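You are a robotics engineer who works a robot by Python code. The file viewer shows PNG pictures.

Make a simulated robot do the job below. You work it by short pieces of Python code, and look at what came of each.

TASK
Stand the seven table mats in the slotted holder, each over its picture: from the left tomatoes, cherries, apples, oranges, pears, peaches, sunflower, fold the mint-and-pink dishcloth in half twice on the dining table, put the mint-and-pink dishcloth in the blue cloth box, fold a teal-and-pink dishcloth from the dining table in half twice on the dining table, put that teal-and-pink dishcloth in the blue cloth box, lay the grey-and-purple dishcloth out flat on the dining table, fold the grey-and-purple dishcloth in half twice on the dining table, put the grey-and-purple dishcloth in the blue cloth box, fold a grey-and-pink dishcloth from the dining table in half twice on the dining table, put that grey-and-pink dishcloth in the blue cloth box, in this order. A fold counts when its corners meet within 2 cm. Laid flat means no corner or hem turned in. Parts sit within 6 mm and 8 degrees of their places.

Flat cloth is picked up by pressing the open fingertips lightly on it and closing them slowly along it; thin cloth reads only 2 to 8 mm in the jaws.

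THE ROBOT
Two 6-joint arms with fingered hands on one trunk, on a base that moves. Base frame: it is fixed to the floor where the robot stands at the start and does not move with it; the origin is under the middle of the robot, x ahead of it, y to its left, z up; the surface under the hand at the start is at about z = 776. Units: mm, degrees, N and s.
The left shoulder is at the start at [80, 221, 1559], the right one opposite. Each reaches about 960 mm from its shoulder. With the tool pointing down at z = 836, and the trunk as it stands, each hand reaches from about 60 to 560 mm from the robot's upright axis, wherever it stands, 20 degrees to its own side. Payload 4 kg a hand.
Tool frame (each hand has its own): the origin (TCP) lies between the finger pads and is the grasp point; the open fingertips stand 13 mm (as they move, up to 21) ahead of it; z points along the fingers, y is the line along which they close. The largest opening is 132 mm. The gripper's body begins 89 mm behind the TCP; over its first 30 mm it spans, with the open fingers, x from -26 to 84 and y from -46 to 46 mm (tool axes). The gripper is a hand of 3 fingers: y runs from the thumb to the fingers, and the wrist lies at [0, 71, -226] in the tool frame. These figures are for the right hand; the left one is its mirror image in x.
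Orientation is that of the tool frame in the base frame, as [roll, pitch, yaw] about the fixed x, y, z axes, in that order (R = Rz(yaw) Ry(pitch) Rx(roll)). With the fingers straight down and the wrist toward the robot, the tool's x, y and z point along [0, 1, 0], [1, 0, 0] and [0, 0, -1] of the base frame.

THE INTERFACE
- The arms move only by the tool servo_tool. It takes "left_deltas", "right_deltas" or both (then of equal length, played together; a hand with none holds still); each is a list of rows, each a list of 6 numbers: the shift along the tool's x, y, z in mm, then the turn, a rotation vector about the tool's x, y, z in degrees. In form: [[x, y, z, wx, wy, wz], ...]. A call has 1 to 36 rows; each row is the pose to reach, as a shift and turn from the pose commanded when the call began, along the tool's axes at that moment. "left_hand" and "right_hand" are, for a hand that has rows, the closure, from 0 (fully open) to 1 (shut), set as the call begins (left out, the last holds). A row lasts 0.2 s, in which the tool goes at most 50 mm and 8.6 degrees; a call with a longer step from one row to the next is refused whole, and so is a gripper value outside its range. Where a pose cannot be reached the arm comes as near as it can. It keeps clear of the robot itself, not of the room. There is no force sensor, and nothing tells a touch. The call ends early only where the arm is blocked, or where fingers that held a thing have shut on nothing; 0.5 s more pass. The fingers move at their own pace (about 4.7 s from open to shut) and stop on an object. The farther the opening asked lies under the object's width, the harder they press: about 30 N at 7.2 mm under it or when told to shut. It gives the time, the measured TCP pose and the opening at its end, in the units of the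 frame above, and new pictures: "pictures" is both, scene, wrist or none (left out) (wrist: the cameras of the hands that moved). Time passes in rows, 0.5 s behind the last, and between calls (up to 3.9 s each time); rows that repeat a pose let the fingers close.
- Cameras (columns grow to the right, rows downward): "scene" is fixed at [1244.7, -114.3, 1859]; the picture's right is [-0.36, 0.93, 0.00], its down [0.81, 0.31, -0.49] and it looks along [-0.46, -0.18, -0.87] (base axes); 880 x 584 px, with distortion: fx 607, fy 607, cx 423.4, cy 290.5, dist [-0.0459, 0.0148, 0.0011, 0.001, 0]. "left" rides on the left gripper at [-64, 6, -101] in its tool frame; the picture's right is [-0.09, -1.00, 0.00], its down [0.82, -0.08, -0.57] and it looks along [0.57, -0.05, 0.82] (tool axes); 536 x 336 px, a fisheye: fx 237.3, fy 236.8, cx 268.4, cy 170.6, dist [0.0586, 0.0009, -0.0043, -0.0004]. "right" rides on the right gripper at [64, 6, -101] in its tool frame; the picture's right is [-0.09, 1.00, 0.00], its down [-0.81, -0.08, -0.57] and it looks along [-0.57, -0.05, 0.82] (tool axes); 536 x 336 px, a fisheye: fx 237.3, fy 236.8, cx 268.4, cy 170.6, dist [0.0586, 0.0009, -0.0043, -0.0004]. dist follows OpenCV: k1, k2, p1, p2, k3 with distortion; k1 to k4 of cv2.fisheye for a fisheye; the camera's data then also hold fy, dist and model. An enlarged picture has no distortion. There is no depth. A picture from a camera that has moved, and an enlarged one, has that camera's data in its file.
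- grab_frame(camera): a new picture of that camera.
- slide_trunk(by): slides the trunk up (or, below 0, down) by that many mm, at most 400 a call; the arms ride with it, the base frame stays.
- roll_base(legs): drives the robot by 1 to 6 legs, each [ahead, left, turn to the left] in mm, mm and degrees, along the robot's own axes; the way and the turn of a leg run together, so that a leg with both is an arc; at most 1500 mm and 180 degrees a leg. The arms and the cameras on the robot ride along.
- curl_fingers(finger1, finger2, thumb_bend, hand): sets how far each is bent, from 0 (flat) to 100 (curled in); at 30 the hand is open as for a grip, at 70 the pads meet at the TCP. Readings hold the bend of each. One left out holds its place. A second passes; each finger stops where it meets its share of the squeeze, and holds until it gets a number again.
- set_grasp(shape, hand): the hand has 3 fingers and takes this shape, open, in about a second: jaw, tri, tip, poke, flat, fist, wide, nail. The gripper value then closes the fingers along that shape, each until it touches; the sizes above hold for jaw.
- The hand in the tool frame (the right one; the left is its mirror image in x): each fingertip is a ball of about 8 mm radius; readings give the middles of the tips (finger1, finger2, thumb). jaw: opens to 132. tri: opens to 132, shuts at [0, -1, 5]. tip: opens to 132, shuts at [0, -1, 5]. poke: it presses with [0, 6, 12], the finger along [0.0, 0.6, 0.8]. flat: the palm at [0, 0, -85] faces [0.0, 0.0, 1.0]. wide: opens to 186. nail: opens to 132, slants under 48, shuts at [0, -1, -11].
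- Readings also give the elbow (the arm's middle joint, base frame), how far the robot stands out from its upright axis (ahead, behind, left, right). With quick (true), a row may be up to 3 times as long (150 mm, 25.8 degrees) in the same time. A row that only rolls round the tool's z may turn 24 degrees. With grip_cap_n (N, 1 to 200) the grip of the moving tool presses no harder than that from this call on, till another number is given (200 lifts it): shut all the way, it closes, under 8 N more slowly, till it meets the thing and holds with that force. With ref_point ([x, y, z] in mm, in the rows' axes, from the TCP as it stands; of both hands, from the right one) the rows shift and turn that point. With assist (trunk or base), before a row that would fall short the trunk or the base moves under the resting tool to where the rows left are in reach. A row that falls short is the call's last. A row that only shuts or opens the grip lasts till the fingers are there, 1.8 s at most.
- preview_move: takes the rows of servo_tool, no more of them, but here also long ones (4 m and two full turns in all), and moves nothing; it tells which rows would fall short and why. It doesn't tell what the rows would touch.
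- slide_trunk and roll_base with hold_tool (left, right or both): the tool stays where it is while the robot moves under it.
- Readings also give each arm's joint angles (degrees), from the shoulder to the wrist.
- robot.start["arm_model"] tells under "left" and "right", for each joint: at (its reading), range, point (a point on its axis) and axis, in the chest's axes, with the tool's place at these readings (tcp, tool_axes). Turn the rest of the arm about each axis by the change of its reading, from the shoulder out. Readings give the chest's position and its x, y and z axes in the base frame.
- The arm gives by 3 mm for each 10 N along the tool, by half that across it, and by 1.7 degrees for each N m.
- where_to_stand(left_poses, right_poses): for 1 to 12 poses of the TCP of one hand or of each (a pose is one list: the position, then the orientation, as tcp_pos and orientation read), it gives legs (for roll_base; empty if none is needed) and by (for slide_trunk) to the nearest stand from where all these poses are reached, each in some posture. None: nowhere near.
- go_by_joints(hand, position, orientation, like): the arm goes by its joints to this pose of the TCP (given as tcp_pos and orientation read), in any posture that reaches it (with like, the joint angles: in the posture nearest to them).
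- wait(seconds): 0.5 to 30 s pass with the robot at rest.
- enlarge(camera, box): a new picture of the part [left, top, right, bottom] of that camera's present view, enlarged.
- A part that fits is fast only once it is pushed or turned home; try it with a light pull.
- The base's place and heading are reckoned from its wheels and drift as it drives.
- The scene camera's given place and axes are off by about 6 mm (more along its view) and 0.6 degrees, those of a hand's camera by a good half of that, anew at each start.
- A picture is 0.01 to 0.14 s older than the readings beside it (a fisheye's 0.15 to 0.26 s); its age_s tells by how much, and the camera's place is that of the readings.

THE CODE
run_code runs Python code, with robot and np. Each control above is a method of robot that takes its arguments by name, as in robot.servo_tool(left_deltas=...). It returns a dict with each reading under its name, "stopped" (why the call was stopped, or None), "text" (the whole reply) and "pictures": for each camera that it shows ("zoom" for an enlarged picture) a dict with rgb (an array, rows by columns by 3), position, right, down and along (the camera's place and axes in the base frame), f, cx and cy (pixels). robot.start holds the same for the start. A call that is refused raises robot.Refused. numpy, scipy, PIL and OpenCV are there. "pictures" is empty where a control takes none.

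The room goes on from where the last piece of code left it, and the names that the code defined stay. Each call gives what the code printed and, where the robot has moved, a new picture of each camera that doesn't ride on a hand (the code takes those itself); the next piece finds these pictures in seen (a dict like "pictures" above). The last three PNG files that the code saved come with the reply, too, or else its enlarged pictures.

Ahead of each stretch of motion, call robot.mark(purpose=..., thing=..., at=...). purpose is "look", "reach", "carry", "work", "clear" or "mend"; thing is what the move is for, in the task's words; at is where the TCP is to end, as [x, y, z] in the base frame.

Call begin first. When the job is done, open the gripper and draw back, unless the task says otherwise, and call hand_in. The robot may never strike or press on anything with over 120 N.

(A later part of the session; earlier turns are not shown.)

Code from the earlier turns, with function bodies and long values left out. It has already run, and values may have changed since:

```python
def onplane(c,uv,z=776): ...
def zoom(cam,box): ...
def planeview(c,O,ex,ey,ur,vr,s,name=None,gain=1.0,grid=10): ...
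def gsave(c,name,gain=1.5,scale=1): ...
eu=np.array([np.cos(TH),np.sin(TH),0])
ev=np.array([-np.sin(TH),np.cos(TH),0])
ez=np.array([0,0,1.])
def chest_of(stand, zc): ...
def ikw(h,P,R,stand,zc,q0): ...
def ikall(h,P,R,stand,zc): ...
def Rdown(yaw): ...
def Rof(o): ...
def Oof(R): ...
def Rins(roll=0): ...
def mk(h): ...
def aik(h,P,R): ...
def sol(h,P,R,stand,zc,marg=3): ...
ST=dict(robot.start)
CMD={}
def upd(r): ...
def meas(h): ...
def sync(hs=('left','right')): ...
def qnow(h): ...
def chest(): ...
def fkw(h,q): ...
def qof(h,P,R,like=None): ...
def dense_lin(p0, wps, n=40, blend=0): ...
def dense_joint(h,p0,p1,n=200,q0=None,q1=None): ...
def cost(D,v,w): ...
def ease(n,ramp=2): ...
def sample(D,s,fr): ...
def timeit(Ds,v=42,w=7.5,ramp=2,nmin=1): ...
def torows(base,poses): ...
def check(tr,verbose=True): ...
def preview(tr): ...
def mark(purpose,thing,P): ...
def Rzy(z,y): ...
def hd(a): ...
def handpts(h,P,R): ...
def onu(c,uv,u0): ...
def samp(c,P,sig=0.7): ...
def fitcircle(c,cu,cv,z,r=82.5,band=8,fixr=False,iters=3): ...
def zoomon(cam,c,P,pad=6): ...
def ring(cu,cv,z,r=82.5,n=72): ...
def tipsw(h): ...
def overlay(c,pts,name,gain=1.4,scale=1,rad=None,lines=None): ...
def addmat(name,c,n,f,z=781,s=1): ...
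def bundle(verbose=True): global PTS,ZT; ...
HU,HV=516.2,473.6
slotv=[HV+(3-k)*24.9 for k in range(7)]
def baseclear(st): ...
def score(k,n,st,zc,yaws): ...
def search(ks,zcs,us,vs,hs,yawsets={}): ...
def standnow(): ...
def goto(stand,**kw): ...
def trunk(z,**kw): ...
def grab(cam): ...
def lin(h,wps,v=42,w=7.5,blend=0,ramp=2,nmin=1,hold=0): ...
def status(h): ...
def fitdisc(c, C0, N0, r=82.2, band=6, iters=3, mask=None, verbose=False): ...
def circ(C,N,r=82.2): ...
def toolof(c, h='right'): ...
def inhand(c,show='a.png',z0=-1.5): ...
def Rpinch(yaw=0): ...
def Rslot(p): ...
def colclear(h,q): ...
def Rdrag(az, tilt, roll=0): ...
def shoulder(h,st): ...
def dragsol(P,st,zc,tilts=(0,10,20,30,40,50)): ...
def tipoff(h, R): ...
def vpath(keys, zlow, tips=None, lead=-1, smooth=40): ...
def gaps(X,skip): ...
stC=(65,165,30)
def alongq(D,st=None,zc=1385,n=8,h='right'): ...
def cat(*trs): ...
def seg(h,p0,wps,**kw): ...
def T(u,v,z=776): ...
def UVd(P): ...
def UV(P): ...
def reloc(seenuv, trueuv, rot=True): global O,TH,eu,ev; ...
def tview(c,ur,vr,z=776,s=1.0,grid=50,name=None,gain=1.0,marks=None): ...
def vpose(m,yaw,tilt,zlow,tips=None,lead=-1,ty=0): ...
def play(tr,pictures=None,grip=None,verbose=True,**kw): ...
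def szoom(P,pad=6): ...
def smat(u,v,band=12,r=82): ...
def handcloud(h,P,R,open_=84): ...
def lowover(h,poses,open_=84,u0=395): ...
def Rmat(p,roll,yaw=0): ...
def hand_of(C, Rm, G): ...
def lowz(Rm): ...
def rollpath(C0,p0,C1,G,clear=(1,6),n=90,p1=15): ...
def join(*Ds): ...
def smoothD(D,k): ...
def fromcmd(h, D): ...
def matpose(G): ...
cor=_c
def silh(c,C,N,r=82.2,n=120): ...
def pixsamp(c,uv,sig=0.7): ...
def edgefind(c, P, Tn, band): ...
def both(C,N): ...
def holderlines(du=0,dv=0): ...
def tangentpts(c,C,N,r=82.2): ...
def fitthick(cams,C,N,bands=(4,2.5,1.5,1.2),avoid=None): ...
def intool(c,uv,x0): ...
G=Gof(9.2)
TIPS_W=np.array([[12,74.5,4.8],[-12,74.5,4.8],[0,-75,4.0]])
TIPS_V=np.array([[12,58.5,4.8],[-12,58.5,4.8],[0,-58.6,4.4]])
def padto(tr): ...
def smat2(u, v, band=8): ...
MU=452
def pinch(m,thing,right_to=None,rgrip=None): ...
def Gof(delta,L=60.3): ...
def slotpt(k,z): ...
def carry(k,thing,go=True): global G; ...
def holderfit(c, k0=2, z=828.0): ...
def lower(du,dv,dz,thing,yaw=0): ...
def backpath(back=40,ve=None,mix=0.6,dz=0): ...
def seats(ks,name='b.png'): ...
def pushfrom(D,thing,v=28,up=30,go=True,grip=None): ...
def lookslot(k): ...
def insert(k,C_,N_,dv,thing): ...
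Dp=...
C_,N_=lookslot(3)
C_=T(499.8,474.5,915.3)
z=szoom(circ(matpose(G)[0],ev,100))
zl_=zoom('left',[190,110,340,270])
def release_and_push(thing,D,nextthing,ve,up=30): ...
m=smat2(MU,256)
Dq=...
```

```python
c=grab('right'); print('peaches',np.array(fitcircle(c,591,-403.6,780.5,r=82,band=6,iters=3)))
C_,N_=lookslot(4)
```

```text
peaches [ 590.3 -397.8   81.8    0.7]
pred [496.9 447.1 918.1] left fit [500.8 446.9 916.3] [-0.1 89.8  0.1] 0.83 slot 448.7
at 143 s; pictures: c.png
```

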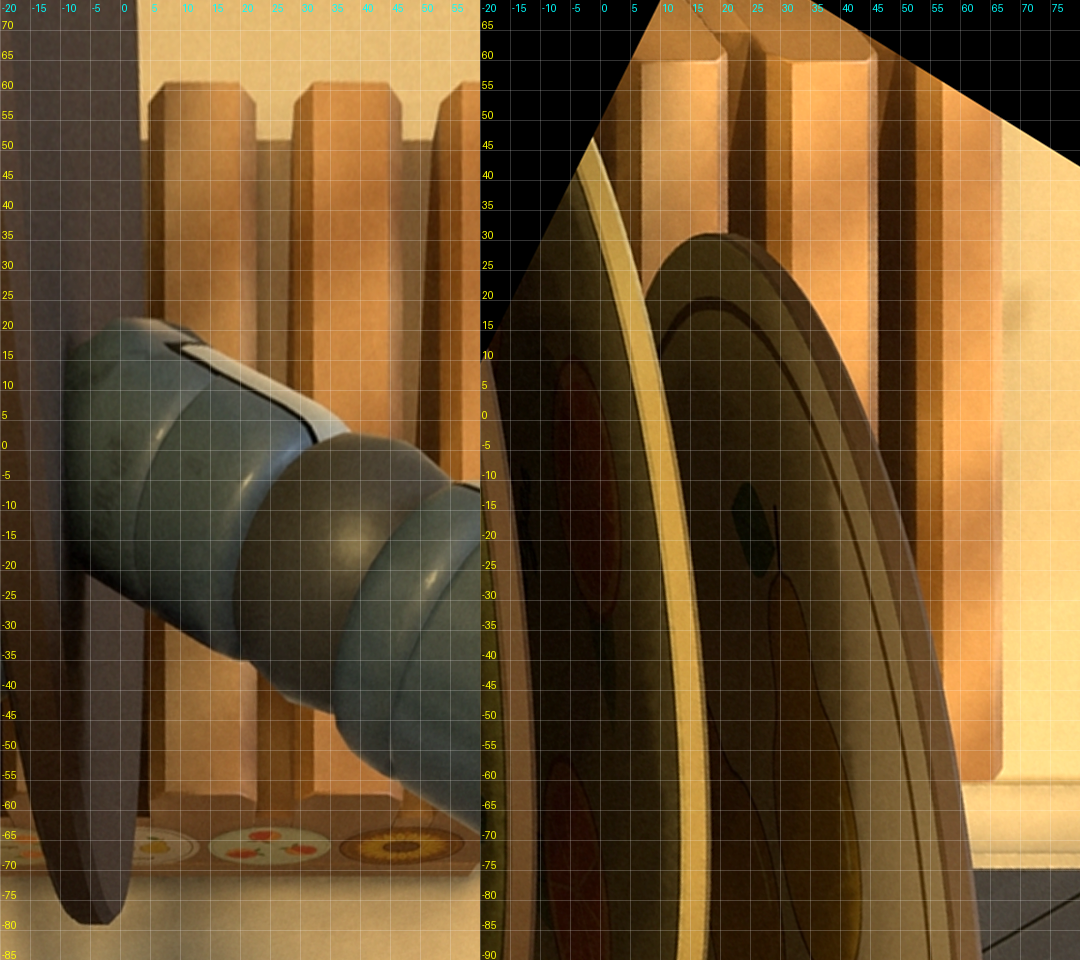

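```python
if insert(4,C_,N_,1.0,'pears table mat'):
    release_and_push('pears table mat',Dq,'peaches table mat',256)
    m=smat2(MU+2,256); print(m)
```

```text
left at [437.7 447.5 920.5] err [ 0.4  0.1 -1.3] ang [ 0.1 -0.1 -0. ] w 1.4 t 144.5
after lowering [498.5 448.4 886.8] [ 0.  89.9  0.1] 0.73
back path: lowest past the leaf 870.2558530846995 furthest 404.0 column 43
left 30 rows; q end [-86.3 -30.  103.6 -51.9 -53.8  80.8] min [-86.3 -30.  103.6 -51.9 -72.1  47. ] max [ -7.1 -22.8 136.4  54.8 -53.8  80.8] maxstep 8.5 elbow/wrist end [-67.3 521.1 982.2 110.3 258.1 849.1] low z [965.2 849.1]
right 30 rows; q end [ -2.1 -12.1 118.8  27.2 -76.7 137.1] min [ -2.1 -14.3  63.5  22.4 -95.6  80.9] max [ 87.4  31.2 120.6  40.6 -72.7 145.4] maxstep 5.6 elbow/wrist end [ 206.   -10.8  950.8  492.   169.9 1013.4] low z [ 948.7 1010.6]
left at [334.6 256.6 778.4] err [-0.4  0.6 -0.4] ang [ 0.4  0.3 -0. ] w 15.1 t 151.0
right at [507.4 239.3 787.9] err [-1.7  0.2  0. ] ang [-0.3  0.2  0. ] w 130.8 t 151.0
right tips [[12.0, 74.9, 5.0], [-11.8, 73.6, 4.4], [0.4, -75.4, 4.5]] low z [775.2 775.7 774.1] bend [29.0, 30.0, 31.0]
[453.2 256.5   4.2]
at 151 s; pictures: scene, m.png
```

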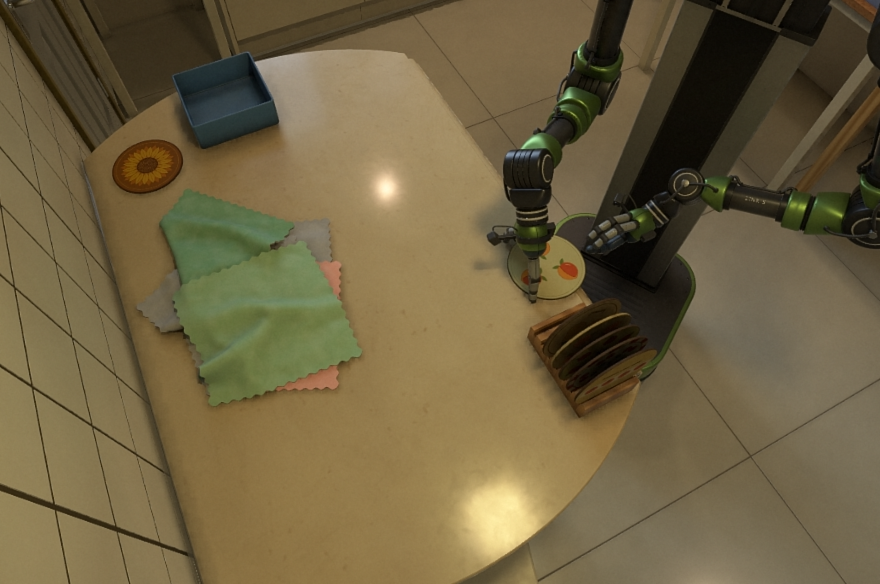

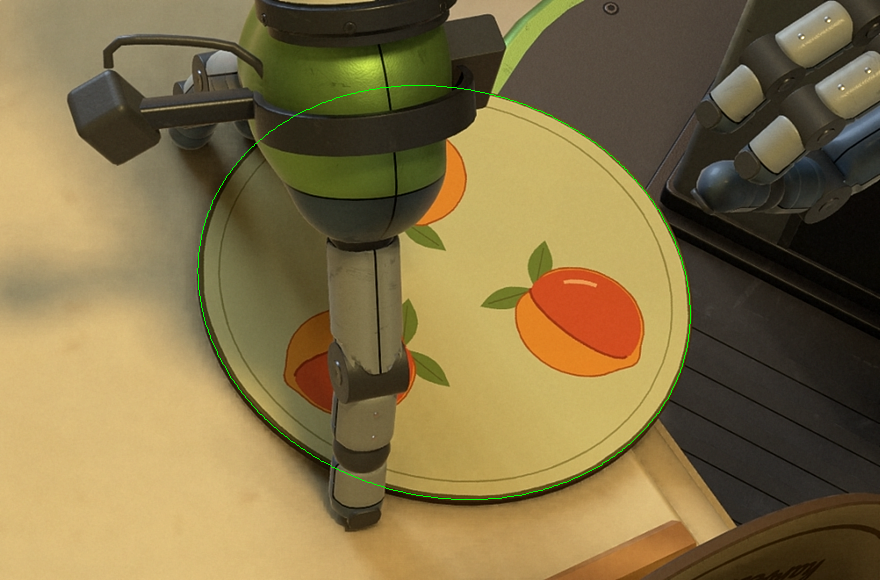

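```python
Sn=cor(seen['scene'],'scene')
z=szoom(np.array([T(800,-100),T(800,-650),T(1290,-100),T(1290,-600),T(900,-600,880)]),2)
tview(z,(780,1300),(-660,-60),s=1.8,grid=50,name='a.png',gain=1.9)
stS=(300,-62,30)
print(baseclear(stS))
Ds_,Xs=vpath([(1154,-402,-115,42),(1080,-325,-108,34),(1015,-298,-96,25),(900,-290,-92,10),(780,-280,-105,0)],775.0,tips=TIPS_V,smooth=20)
alongq(Ds_,stS,1325,n=6)
```

```text
68.48076211353316
   [1212.5 -438.1  790.9] [ 49.5  44.4  30.9  50.5 -42.8  53.2] 362
   [1160.6 -374.   790.7] [ 47.   30.5  57.9  41.8 -58.8  67.8] 296
   [1095.2 -319.9  790.3] [ 46.3  24.   71.4  41.9 -78.6  70.3] 260
   [1018.  -304.3  789.6] [ 47.5  18.6  81.8  41.5 -94.3  75.9] 228
   [ 934.9 -300.9  788.8] [  49.6   11.2   92.9   41.6 -104.1   84.4] 183
   [ 848.9 -305.2  788.1] [  54.1    1.9  104.5   42.5 -108.2   94.1] 123
at 151 s; pictures: a.png
```

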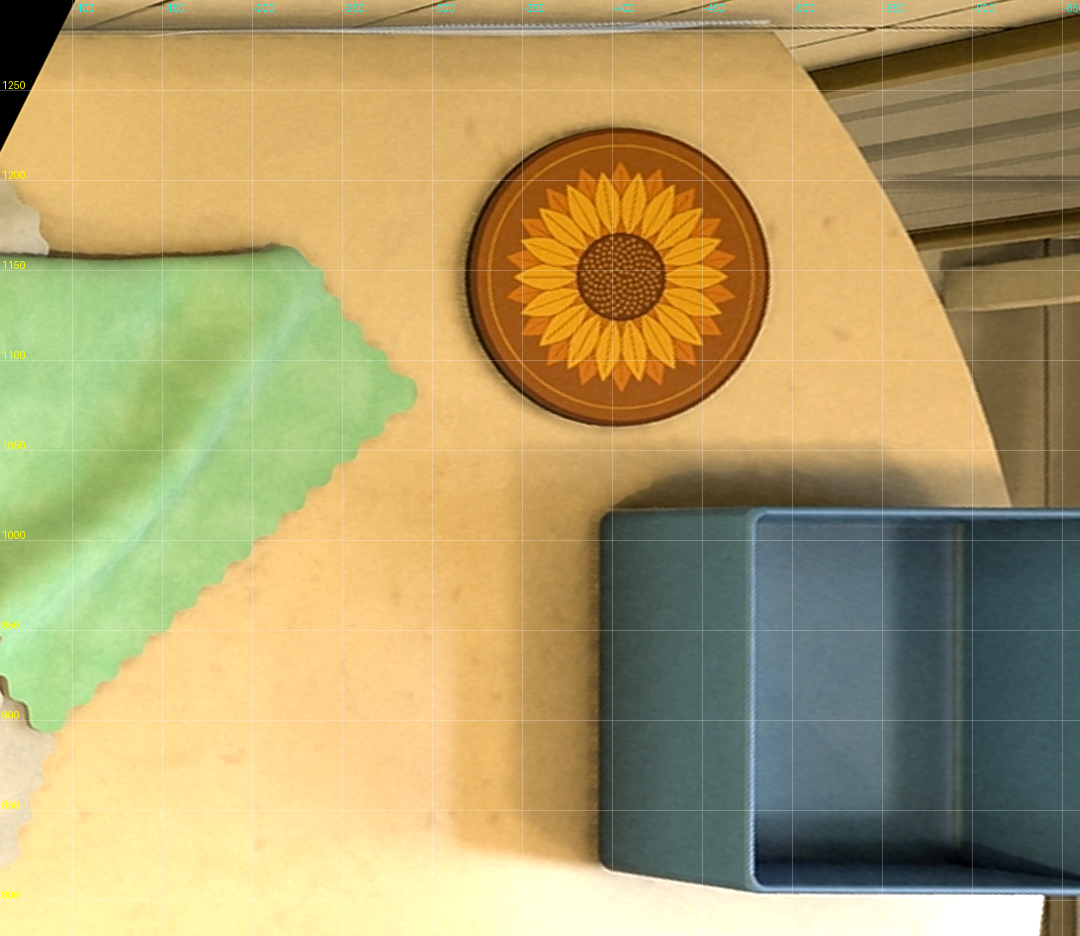

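```python
sn=standnow(); off=(stS[0]-sn[0])*eu+(stS[1]-sn[1])*ev
hv=vpose((1100,-385),-115,36,850,TIPS_V); hov=(hv[0]-off,hv[1]); print(UV(hov[0]),qof('right',*hov))
pinch(m,'peaches table mat',[hov])
if ST['left_fingertips'][0][1]>6.0 and ST['left_gripper_width']<5:
    tr=carry(5,'peaches table mat')
```

```text
[ 922.2 -192.2  865.7] [ 50.4  31.4  68.9  36.9 -66.6  78.1]
left at [388.2 256.7 778.3] err [ 0.5  0.2 -0.5] ang [ 0.3  0.2 -0. ] w 1.4 t 155.8
right at [ 922.2 -191.3  865.6] err [ 0.   0.9 -0.1] ang [-0.2  0.  -0.3] w 132.0 t 155.8
left tips [[-12.5, 6.6, 5.5], [12.8, 6.9, 4.6], [-1.0, -7.3, 3.2]] low z [776.9 777.2 762. ] bend [70.0, 70.0, 74.0]
left 22 rows; q end [-14.5 -22.6 134.7  49.5 -66.6  54.8] min [-73.3 -27.3 102.8 -45.9 -66.6  54.8] max [-14.5 -22.6 136.3  49.5 -41.3  82.4] maxstep 8.2 elbow/wrist end [ -85.6  364.2  964.8  233.   454.  1058.7] low z [964.8 859.2]
rim over holder 836.8 column 54
left at [440.7 421.6 948.4] err [ 0.9  0.1 -0.4] ang [ 0.   0.1 -0.1] w 2.2 t 160.5
at 161 s; pictures: scene
```

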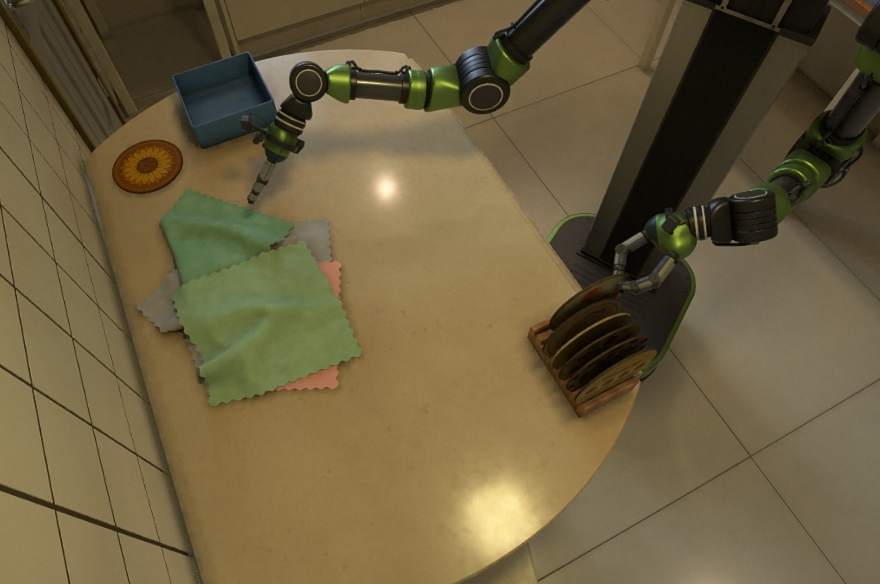

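```python
C_,N_=lookslot(5)
```

```text
pred [496.7 422.6 918.5] left fit [499.9 421.7 917.6] [ 0.3 89.3 -0.6] 0.78 slot 423.8
at 161 s; pictures: c.png
```

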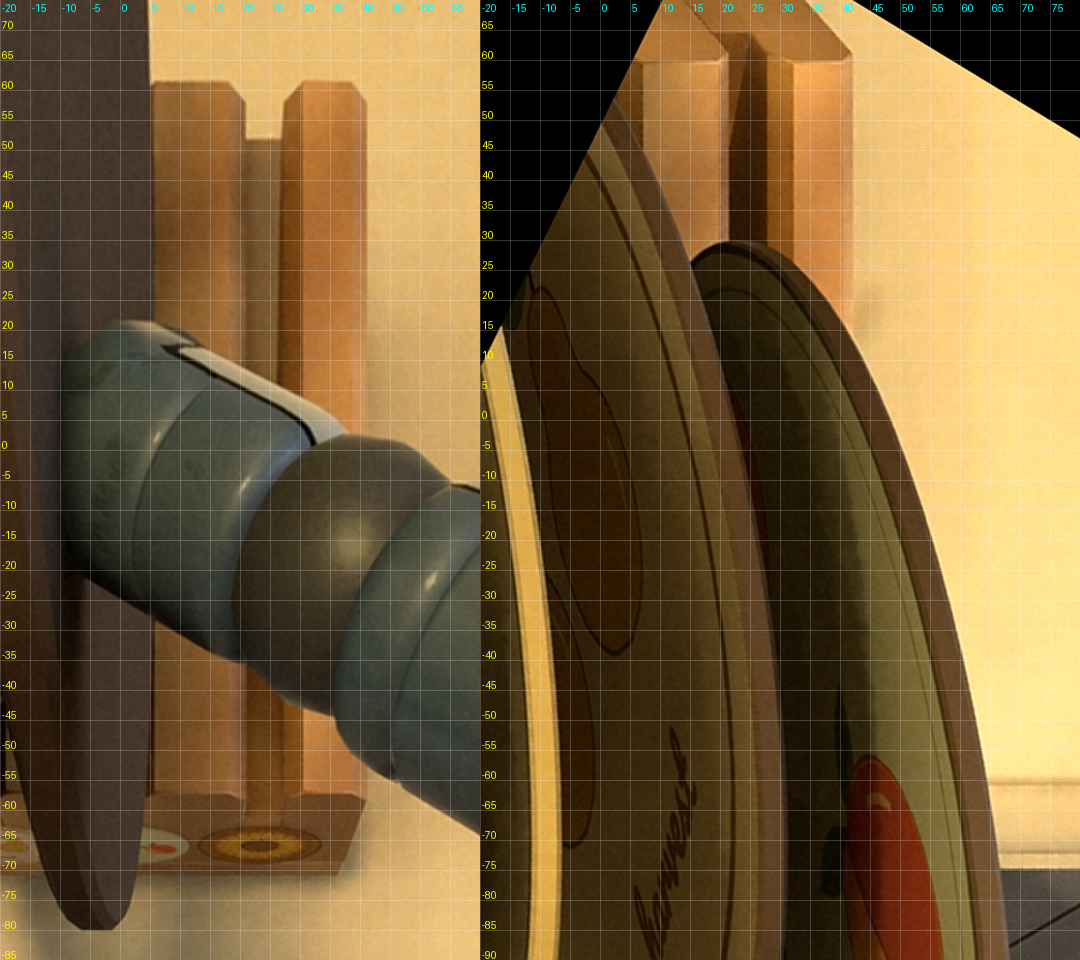

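```python
if insert(5,C_,N_,3.2,'peaches table mat'):
    t=backpath(ve=256); full=t['left']
    U=np.array([UV(p[0]) for p in full]); print(U[:10])
    P,R=CMD['left']; p0=full[0]; p1=(P-42*R[:,2]-2*ev,R); k=9; p2=(T(372,335,905),full[k][1])
    t=timeit({'left':smoothD(dense_lin(p0,[p1,p2]),5)},v=35); t['left']=[p0,p0]+t['left']
    if check(t):
        print(min(colclear('left',qof('left',*p)) for p in t['left']),handcloud('left',*p2,20)[:,2].min())
        mark('clear','peaches table mat',p2[0]); play(t,grip={'left':0.88})
```

```text
left at [439.3 425.1 919.5] err [ 1.1  0.4 -1. ] ang [-0.1  0.1 -0.1] w 1.9 t 161.9
after lowering [498.4 424.8 888.5] [ 0.4 88.7 -1.3] 0.8
back path: lowest past the leaf 869.3691312679517 furthest 403.0 column 51
[[437.3 422.5 920.9]
 [437.3 422.5 920.9]
 [425.9 420.3 927. ]
 [403.6 414.4 935.1]
 [397.2 401.7 914. ]
 [391.7 390.  893.9]
 [385.6 379.1 875.6]
 [379.6 368.9 859.3]
 [373.9 359.1 844.9]
 [368.8 349.4 832.4]]
left 11 rows; q end [-54.2 -24.7 138.5  -0.9 -81.4  71.8] min [-54.2 -30.1 130.9  -0.9 -81.4  50. ] max [-13.3 -24.1 140.4  51.7 -63.5  71.8] maxstep 9.7 elbow/wrist end [ -92.4  443.4  969.2  207.5  310.  1072.5] low z [ 967.8 1030.8]
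55.44270207209459 884.446173555741
left at [373.  335.2 904.9] err [ 1.   0.2 -0.1] ang [ 0.1  0.2 -0. ] w 17.3 t 164.7
at 165 s; pictures: scene
```

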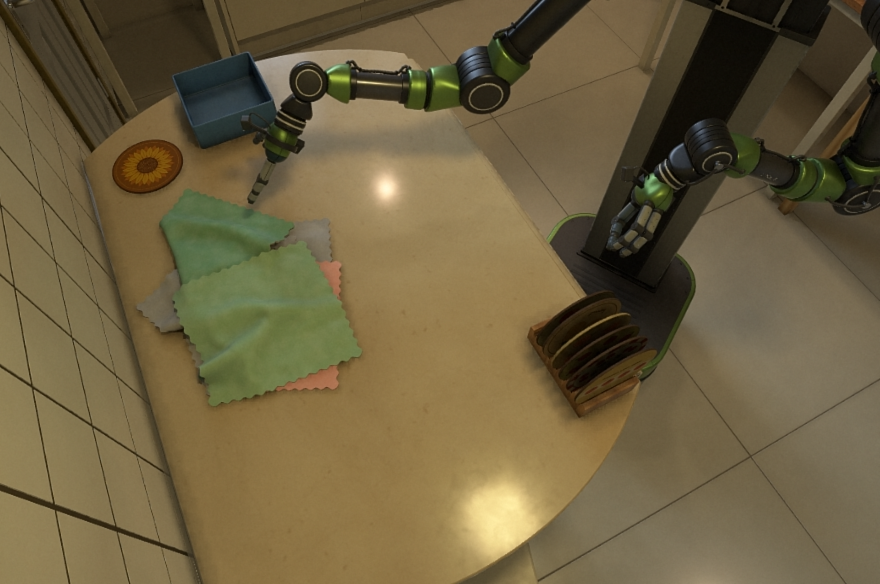

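```python
mark('reach','sunflower table mat',T(1163,-420,900))
t=lin('right',[(CMD['right'][0]+36*ez,CMD['right'][1])],v=25); play(t,grip={'right':0.46})
goto(stS); print(UV(meas('right')[0]),UV(meas('left')[0]),ST['right_gripper_width'])
```

```text
right at [ 922.1 -191.3  901.7] err [-0.1  0.9 -0. ] ang [-0.2  0.  -0.3] w 101.5 t 166.4
stand [298.4 -69.1  29.4] stopped None t 169.4
[1152.4 -433.5  902.4] [609.4 100.  904.5] 101.5
at 169 s; pictures: scene
```

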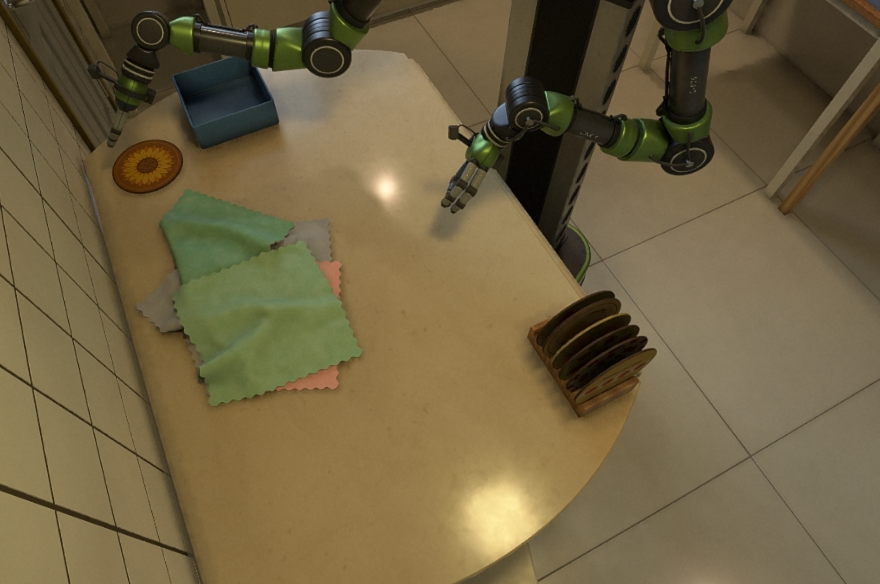

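```python
c=grab('right'); f=np.array(fitcircle(c,1146,-403,780.5,r=82.5,band=12,iters=4)); print(f)
overlay(c,tipsw('right'),'a.png',scale=2,rad=8,lines=[ring(f[0],f[1],780.5,f[2]),[T(1283,-100),T(1283,-490)],[T(1016,-592),T(1016,-393),T(1016,-393,848),T(1016,-592,848)],[T(897,-82),T(1082,-292),T(1160,-222)]],gain=1.5)
print(smat2(1146,-403))
```

```text
[1140.  -399.3   82.5    0.9]
[1146.  -399.5    5. ]
at 169 s; pictures: a.png, m.png
```

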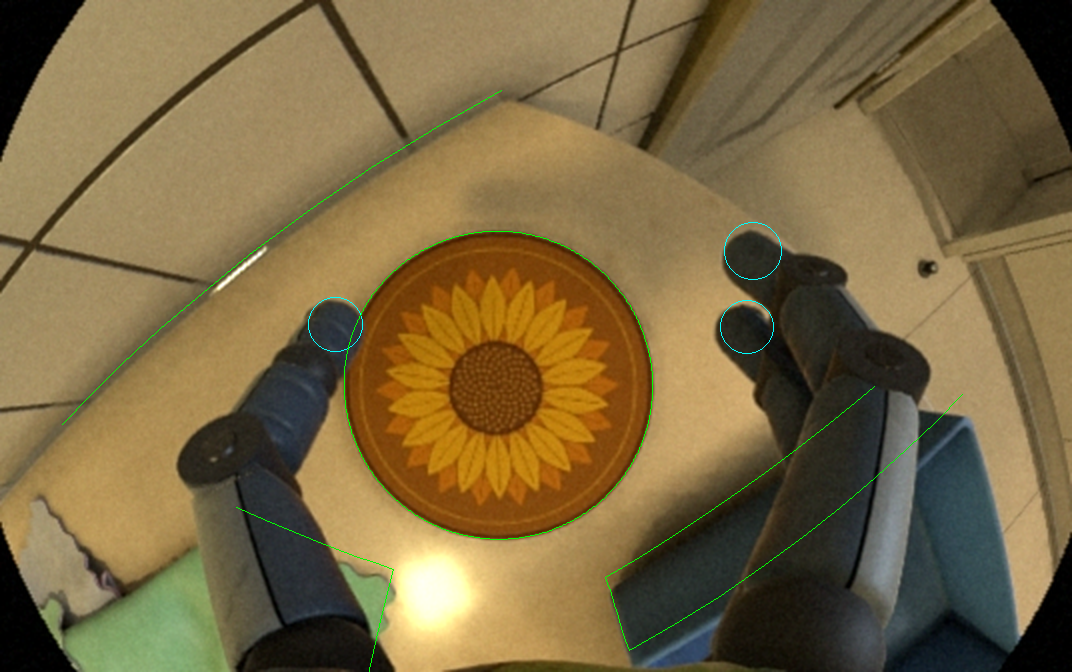

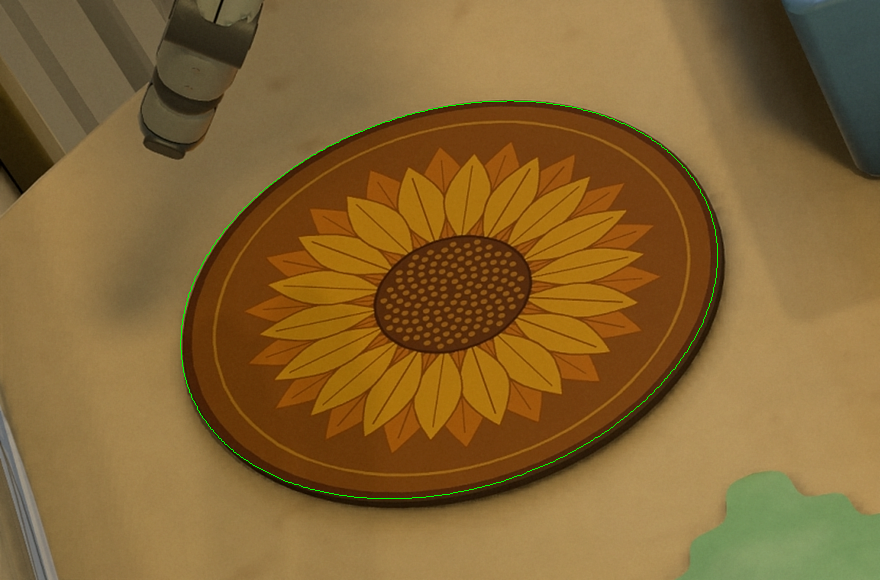

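```python
reloc([f[:2]],[(1146,-399.5)])
Ds_,Xs=vpath([(1154,-403.5,-115,42),(1140,-392,-115,40),(1088,-330,-110,34),(1050,-306,-102,29),(1010,-299,-96,24)],775.0,tips=TIPS_V,smooth=15)
print('box gap',(np.hypot(np.maximum(Xs[:,0]-1016,0),Xs[:,1]+393)-82).min())
k=int(np.argmin(np.abs(Xs[:,0]-1082)))
t=pushfrom((Ds_[0][:k+1],Ds_[1][:k+1]),'sunflower table mat',v=14,up=25)
z=szoom(np.array([T(900,-100),T(900,-480),T(1260,-100),T(1260,-480)]),2); gsave(z,'b.png',1.7)
c=grab('right'); gsave(c,'a.png',1.5,2)
```

```text
frame: O [-6.7  6.8  0. ] turn 0.0
box gap 9.56743346106299
right 18 rows; q end [ 45.1  27.   64.9  40.1 -63.5  72.4] min [ 45.1  27.   36.7  35.4 -69.7  56.6] max [ 50.1  41.4  72.7  48.1 -44.4  80.8] maxstep 9.0 elbow/wrist end [ 677.2 -276.8 1009.  1007.8 -368.5  982.6] low z [1009.   962.9]
right at [1145.4 -356.3  793.1] err [ 0.9 -1.6  2.5] ang [-0.1  0.4 -0.3] w 100.6 t 173.5
right tips [[11.9, 57.6, 6.2], [-11.7, 58.6, 4.4], [0.4, -59.3, 3.4]] low z [789.6 778.2 778.3] bend [40.0, 39.0, 40.0]
at 174 s; pictures: scene, b.png, a.png
```

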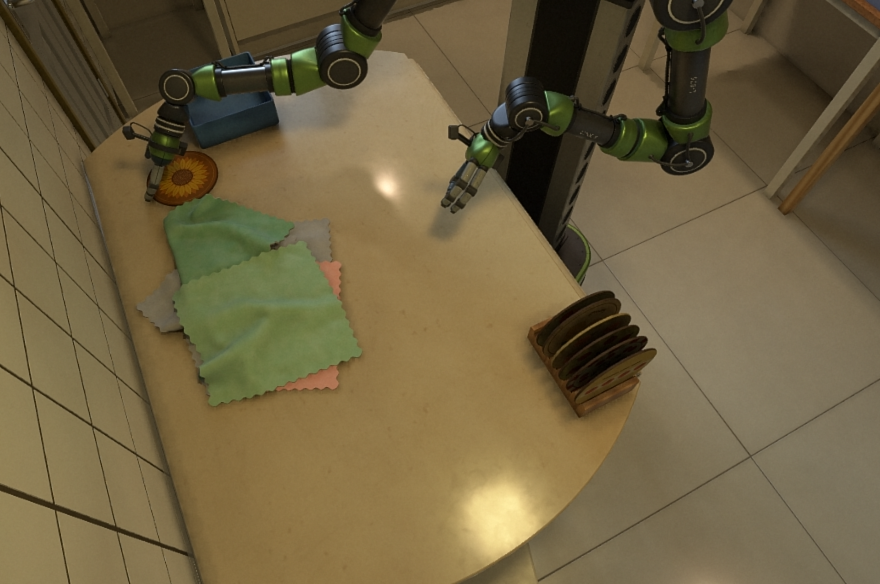

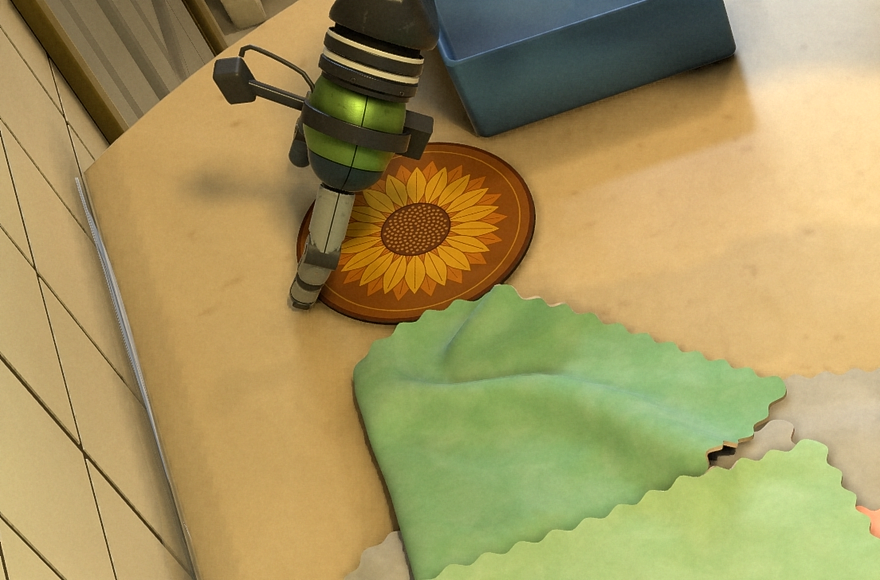

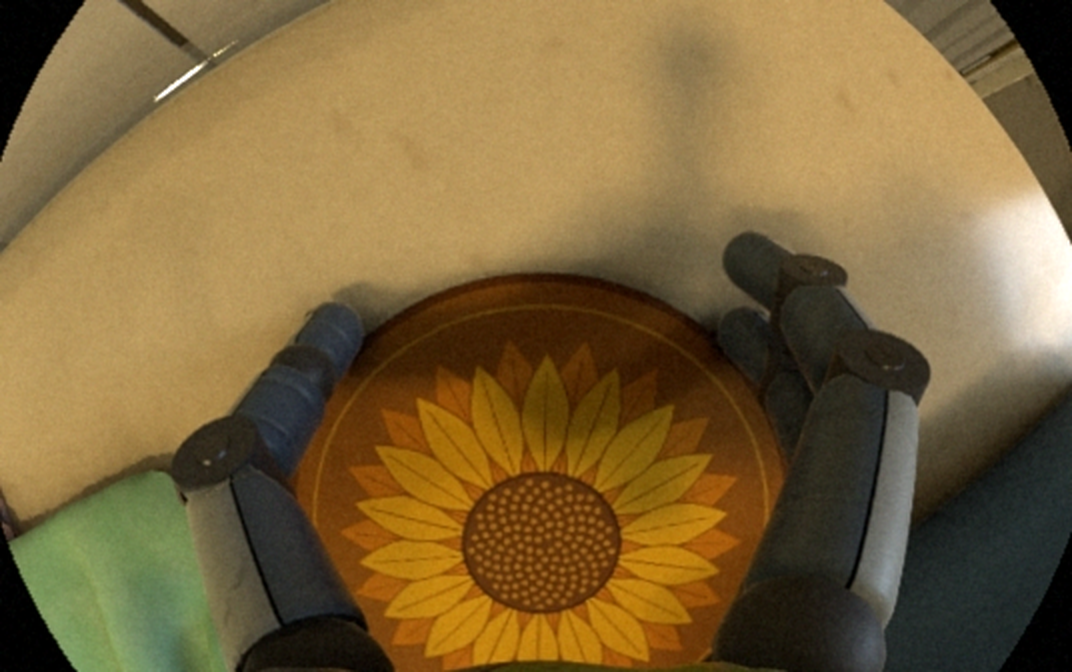

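```python
x0=Xs[k]
D,X=vpath([tuple(x0),(1050,-306,-102,29),(1010,-299,-96,24),(900,-294,-92,12),(790,-285,-100,3),(715,-235,-128,0)],775.3,tips=TIPS_V,smooth=15)
t=timeit({'right':D},v=20,ramp=3); mark('carry','sunflower table mat',D[0][-1])
if check(t): play(t); status('right')
print(smat2(715,-235))
z=szoom(np.array([T(800,-50),T(800,-480),T(1260,-50),T(1260,-480)]),2); gsave(z,'b.png',1.7)
print(sol('right',D[0][-1],D[1][-1],stC,1325,0))
```

```text
right 23 rows; q end [ 55.5 -16.1 122.2  39.6 -94.5 109.4] min [  44.8  -16.1   65.5   39.6 -107.4   72. ] max [ 55.5  26.7 122.2  42.2 -64.7 109.4] maxstep 5.0 elbow/wrist end [ 419.4 -192.6  954.8  724.3 -340.8 1013.4] low z [948.9 983.9]
right at [ 769.8 -286.2  789.8] err [ 1.3 -1.1  1.4] ang [-0.3  0.2 -0.4] w 101.3 t 178.5
right tips [[11.7, 58.5, 5.2], [-11.7, 58.6, 4.4], [0.5, -59.4, 3.5]] low z [776.6 777.4 777.3] bend [40.0, 40.0, 39.0]
[ 711.2 -235.     4.9]
[ 66.1  37.3  52.6  40.5 -88.6  91.4]
at 179 s; pictures: scene, m.png, b.png
```

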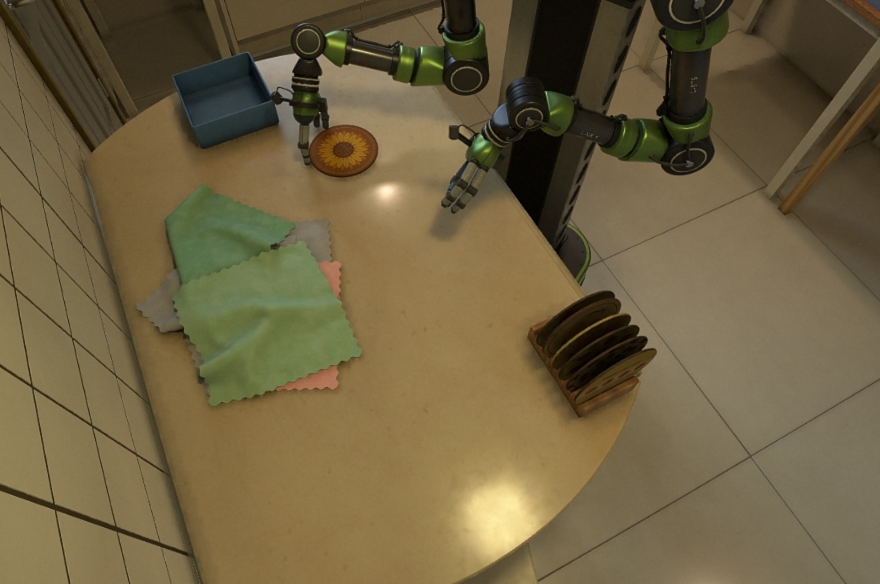

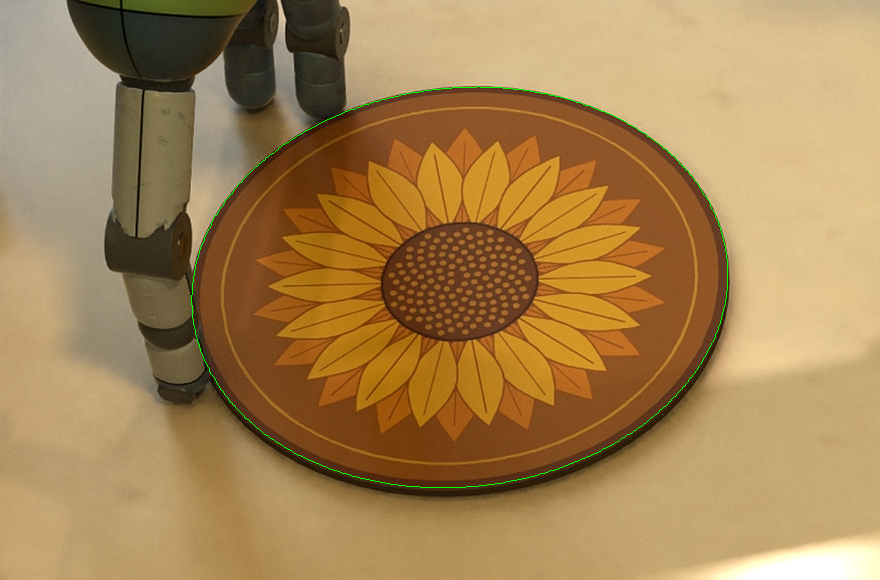

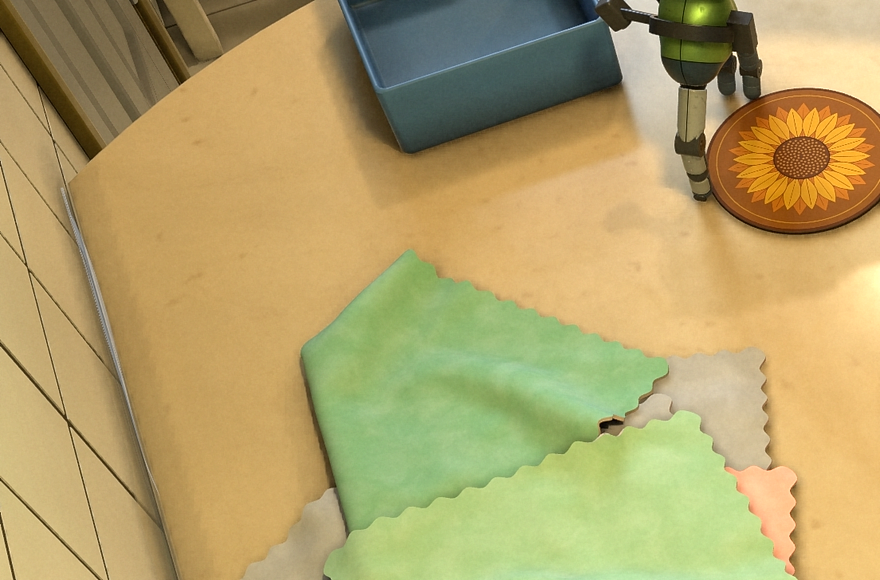

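```python
mark('carry','sunflower table mat',meas('right')[0])
goto((60,165,30),hold_tool='right'); print(UV(meas('right')[0]),UV(meas('left')[0])); status('right')
```

```text
stand [ 67.6 162.2  29.8] stopped None t 186.2
[ 771.5 -291.4  789.5] [373.4 331.9 904.5]
right tips [[11.7, 58.5, 5.2], [-11.7, 58.6, 4.4], [-0.4, -59.0, 3.9]] low z [776.5 777.3 776.4] bend [40.0, 40.0, 39.0]
at 186 s; pictures: scene
```

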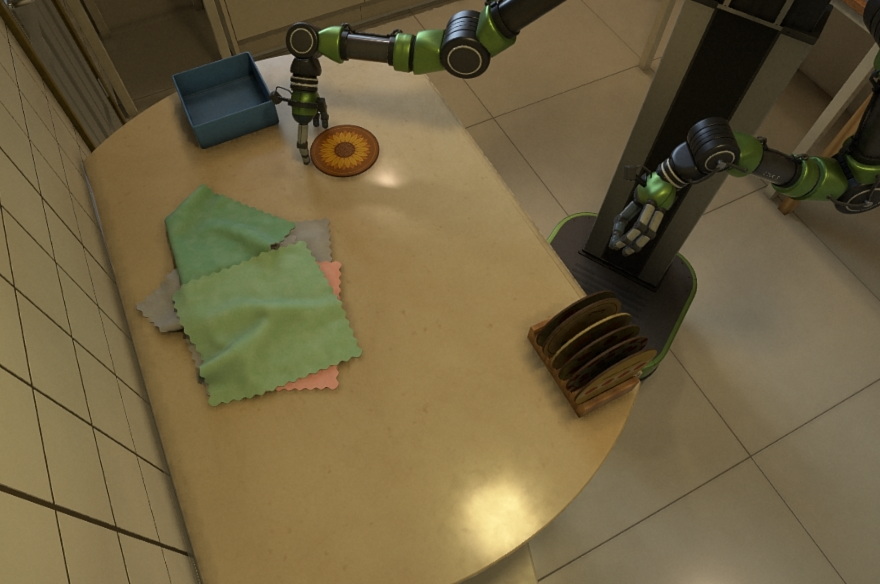

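```python
fs=smat2(711,-235,12); c=grab('right'); f=np.array(fitcircle(c,fs[0],fs[1],780.5,r=82.5,band=10,iters=4)); print(fs,f)
cl=grab('left'); overlay(cl,[],'a.png',scale=2,gain=1.4,lines=holderlines()[-8:]+[[T(430,0),T(430,558)],ring(fs[0],fs[1],780.5)])
overlay(c,tipsw('right'),'b.png',scale=2,rad=8,lines=[ring(f[0],f[1],780.5,f[2]),[T(430,-490),T(430,558)]],gain=1.3)
```

```text
[ 709.2 -233.8    5. ] [ 712.2 -235.5   82.9    0.7]
at 186 s; pictures: m.png, a.png, b.png
```

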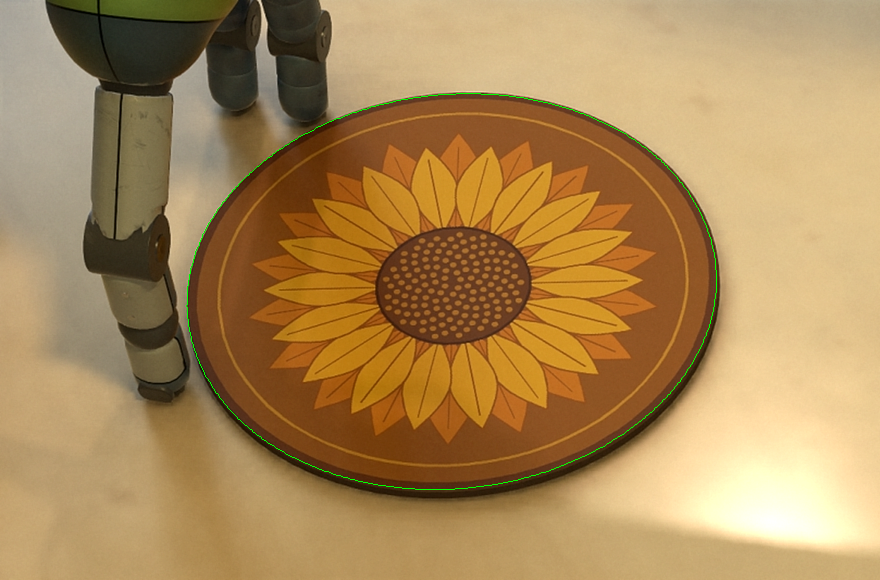

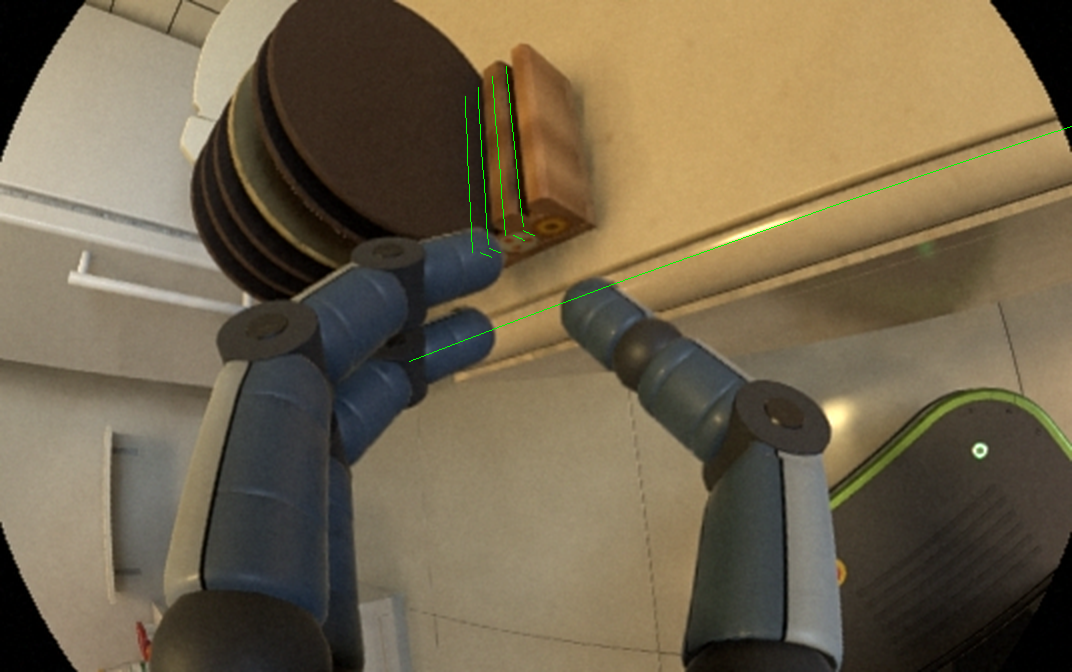

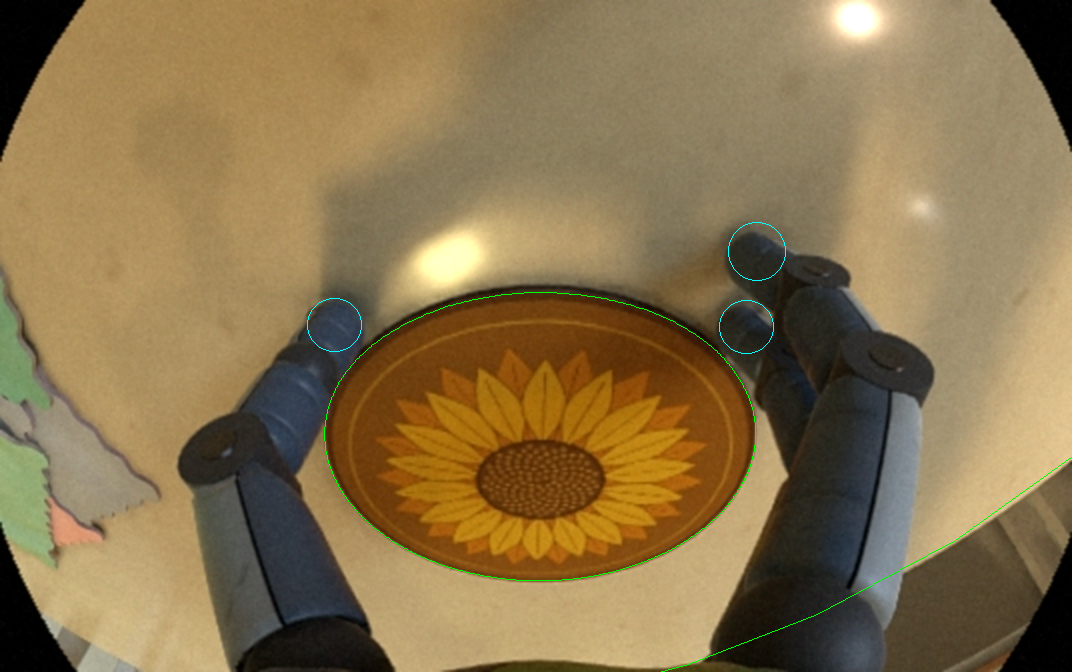

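```python
zl_=cor(zoom('left',[235,10,315,135]),'left'); planeview(zl_,T(HU,slotv[6],828),-ev,eu,(-30,50),(-80,80),6,'a.png',gain=1.6,grid=5)
print(UV(onplane(cl,[[595/2,226/2]],778)),UV(onplane(cl,[[1040/2,122/2],[700/2,240/2]],778)))
```

```text
[[467.5 377.3 778. ]] [[435.2 146.3 778. ]
 [435.6 319.9 778. ]]
at 186 s; pictures: a.png
```

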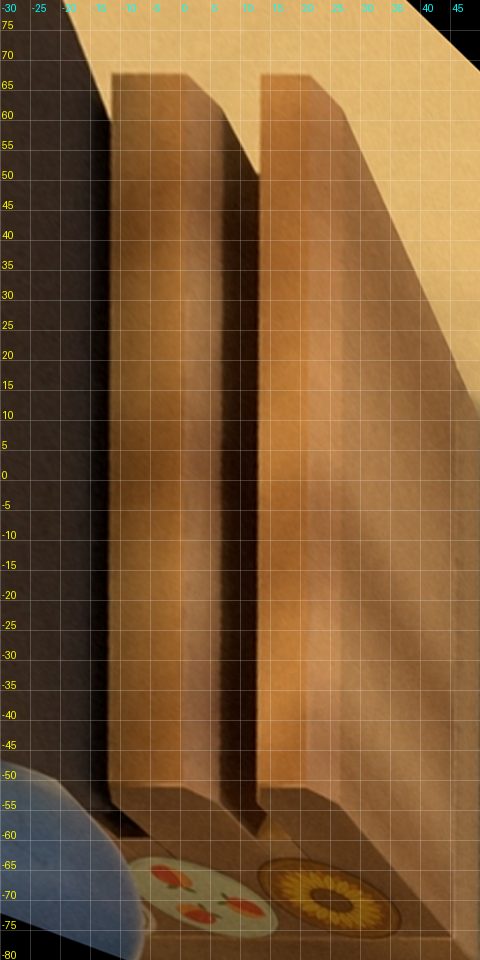

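```python
reloc([(6.3,-5.6)],[(0,0)])
D,X=vpath([(708,-232,-128,0),(640,-60,-146,0),(570,100,-142,0),(525,190,-130,0),(500,228,-116,0),(MU+4,256,-104,0)],775.3,tips=TIPS_V,smooth=30)
D=fromcmd('right',D)
pre=(T(335,256,778.8),Rpinch()); p1=CMD['left']
Dj=dense_joint('left',p1,pre,q0=qnow('left'),q1=sol('left',*pre,standnow(),ST['chest position'][2],0),n=120)
Pl=np.linspace(p1[0],pre[0],120); Pm=0.6*Pl+0.4*Dj[0]; Pm=Pm-np.maximum(UV(Pm)[:,0]-UV(Pl)[:,0],0)[:,None]*eu
tr=padto({'right':timeit({'right':D},v=28,ramp=3)['right'],'left':timeit({'left':(Pm,Dj[1])},v=30,w=6)['left']})
print(lowover('left',tr['left'],20,398))
if check(tr):
    mark('carry','sunflower table mat',D[0][-1]); play(tr); status('right'); m=smat2(MU+1,256); print(m)
```

```text
frame: O [-5.8 -1.6  0. ] turn 0.0
(None, np.float64(386.25626530544315))
right 24 rows; q end [  1.7  -9.9 116.8  29.3 -78.6 133.7] min [  1.7 -10.8  54.2  24.6 -89.   93.1] max [ 65.6  36.6 117.6  40.  -74.4 142. ] maxstep 7.8 elbow/wrist end [ 210.3    1.9  949.7  508.   162.1 1013.7] low z [ 948.8 1013.2]
left 24 rows; q end [-85.3 -29.  103.1 -51.5 -53.5  79.8] min [-85.3 -29.  103.1 -51.5 -80.7  72.5] max [-55.8 -24.8 137.1  -3.1 -53.5  81.7] maxstep 6.8 elbow/wrist end [-71.  519.9 979.5 110.3 258.1 849.1] low z [969.2 849.1]
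right at [524.4 232.3 789.8] err [-0.9  0.4  1.4] ang [-0.5  0.1 -0.2] w 100.6 t 191.5
left at [334.6 256.2 778.5] err [-0.4  0.2 -0.3] ang [-0.  -0.1  0. ] w 17.3 t 191.5
right tips [[11.7, 58.5, 5.2], [-11.7, 58.6, 4.4], [-0.4, -59.0, 3.9]] low z [776.8 777.6 776.7] bend [40.0, 40.0, 39.0]
[452.8 254.5   4.3]
at 191 s; pictures: scene, m.png
```

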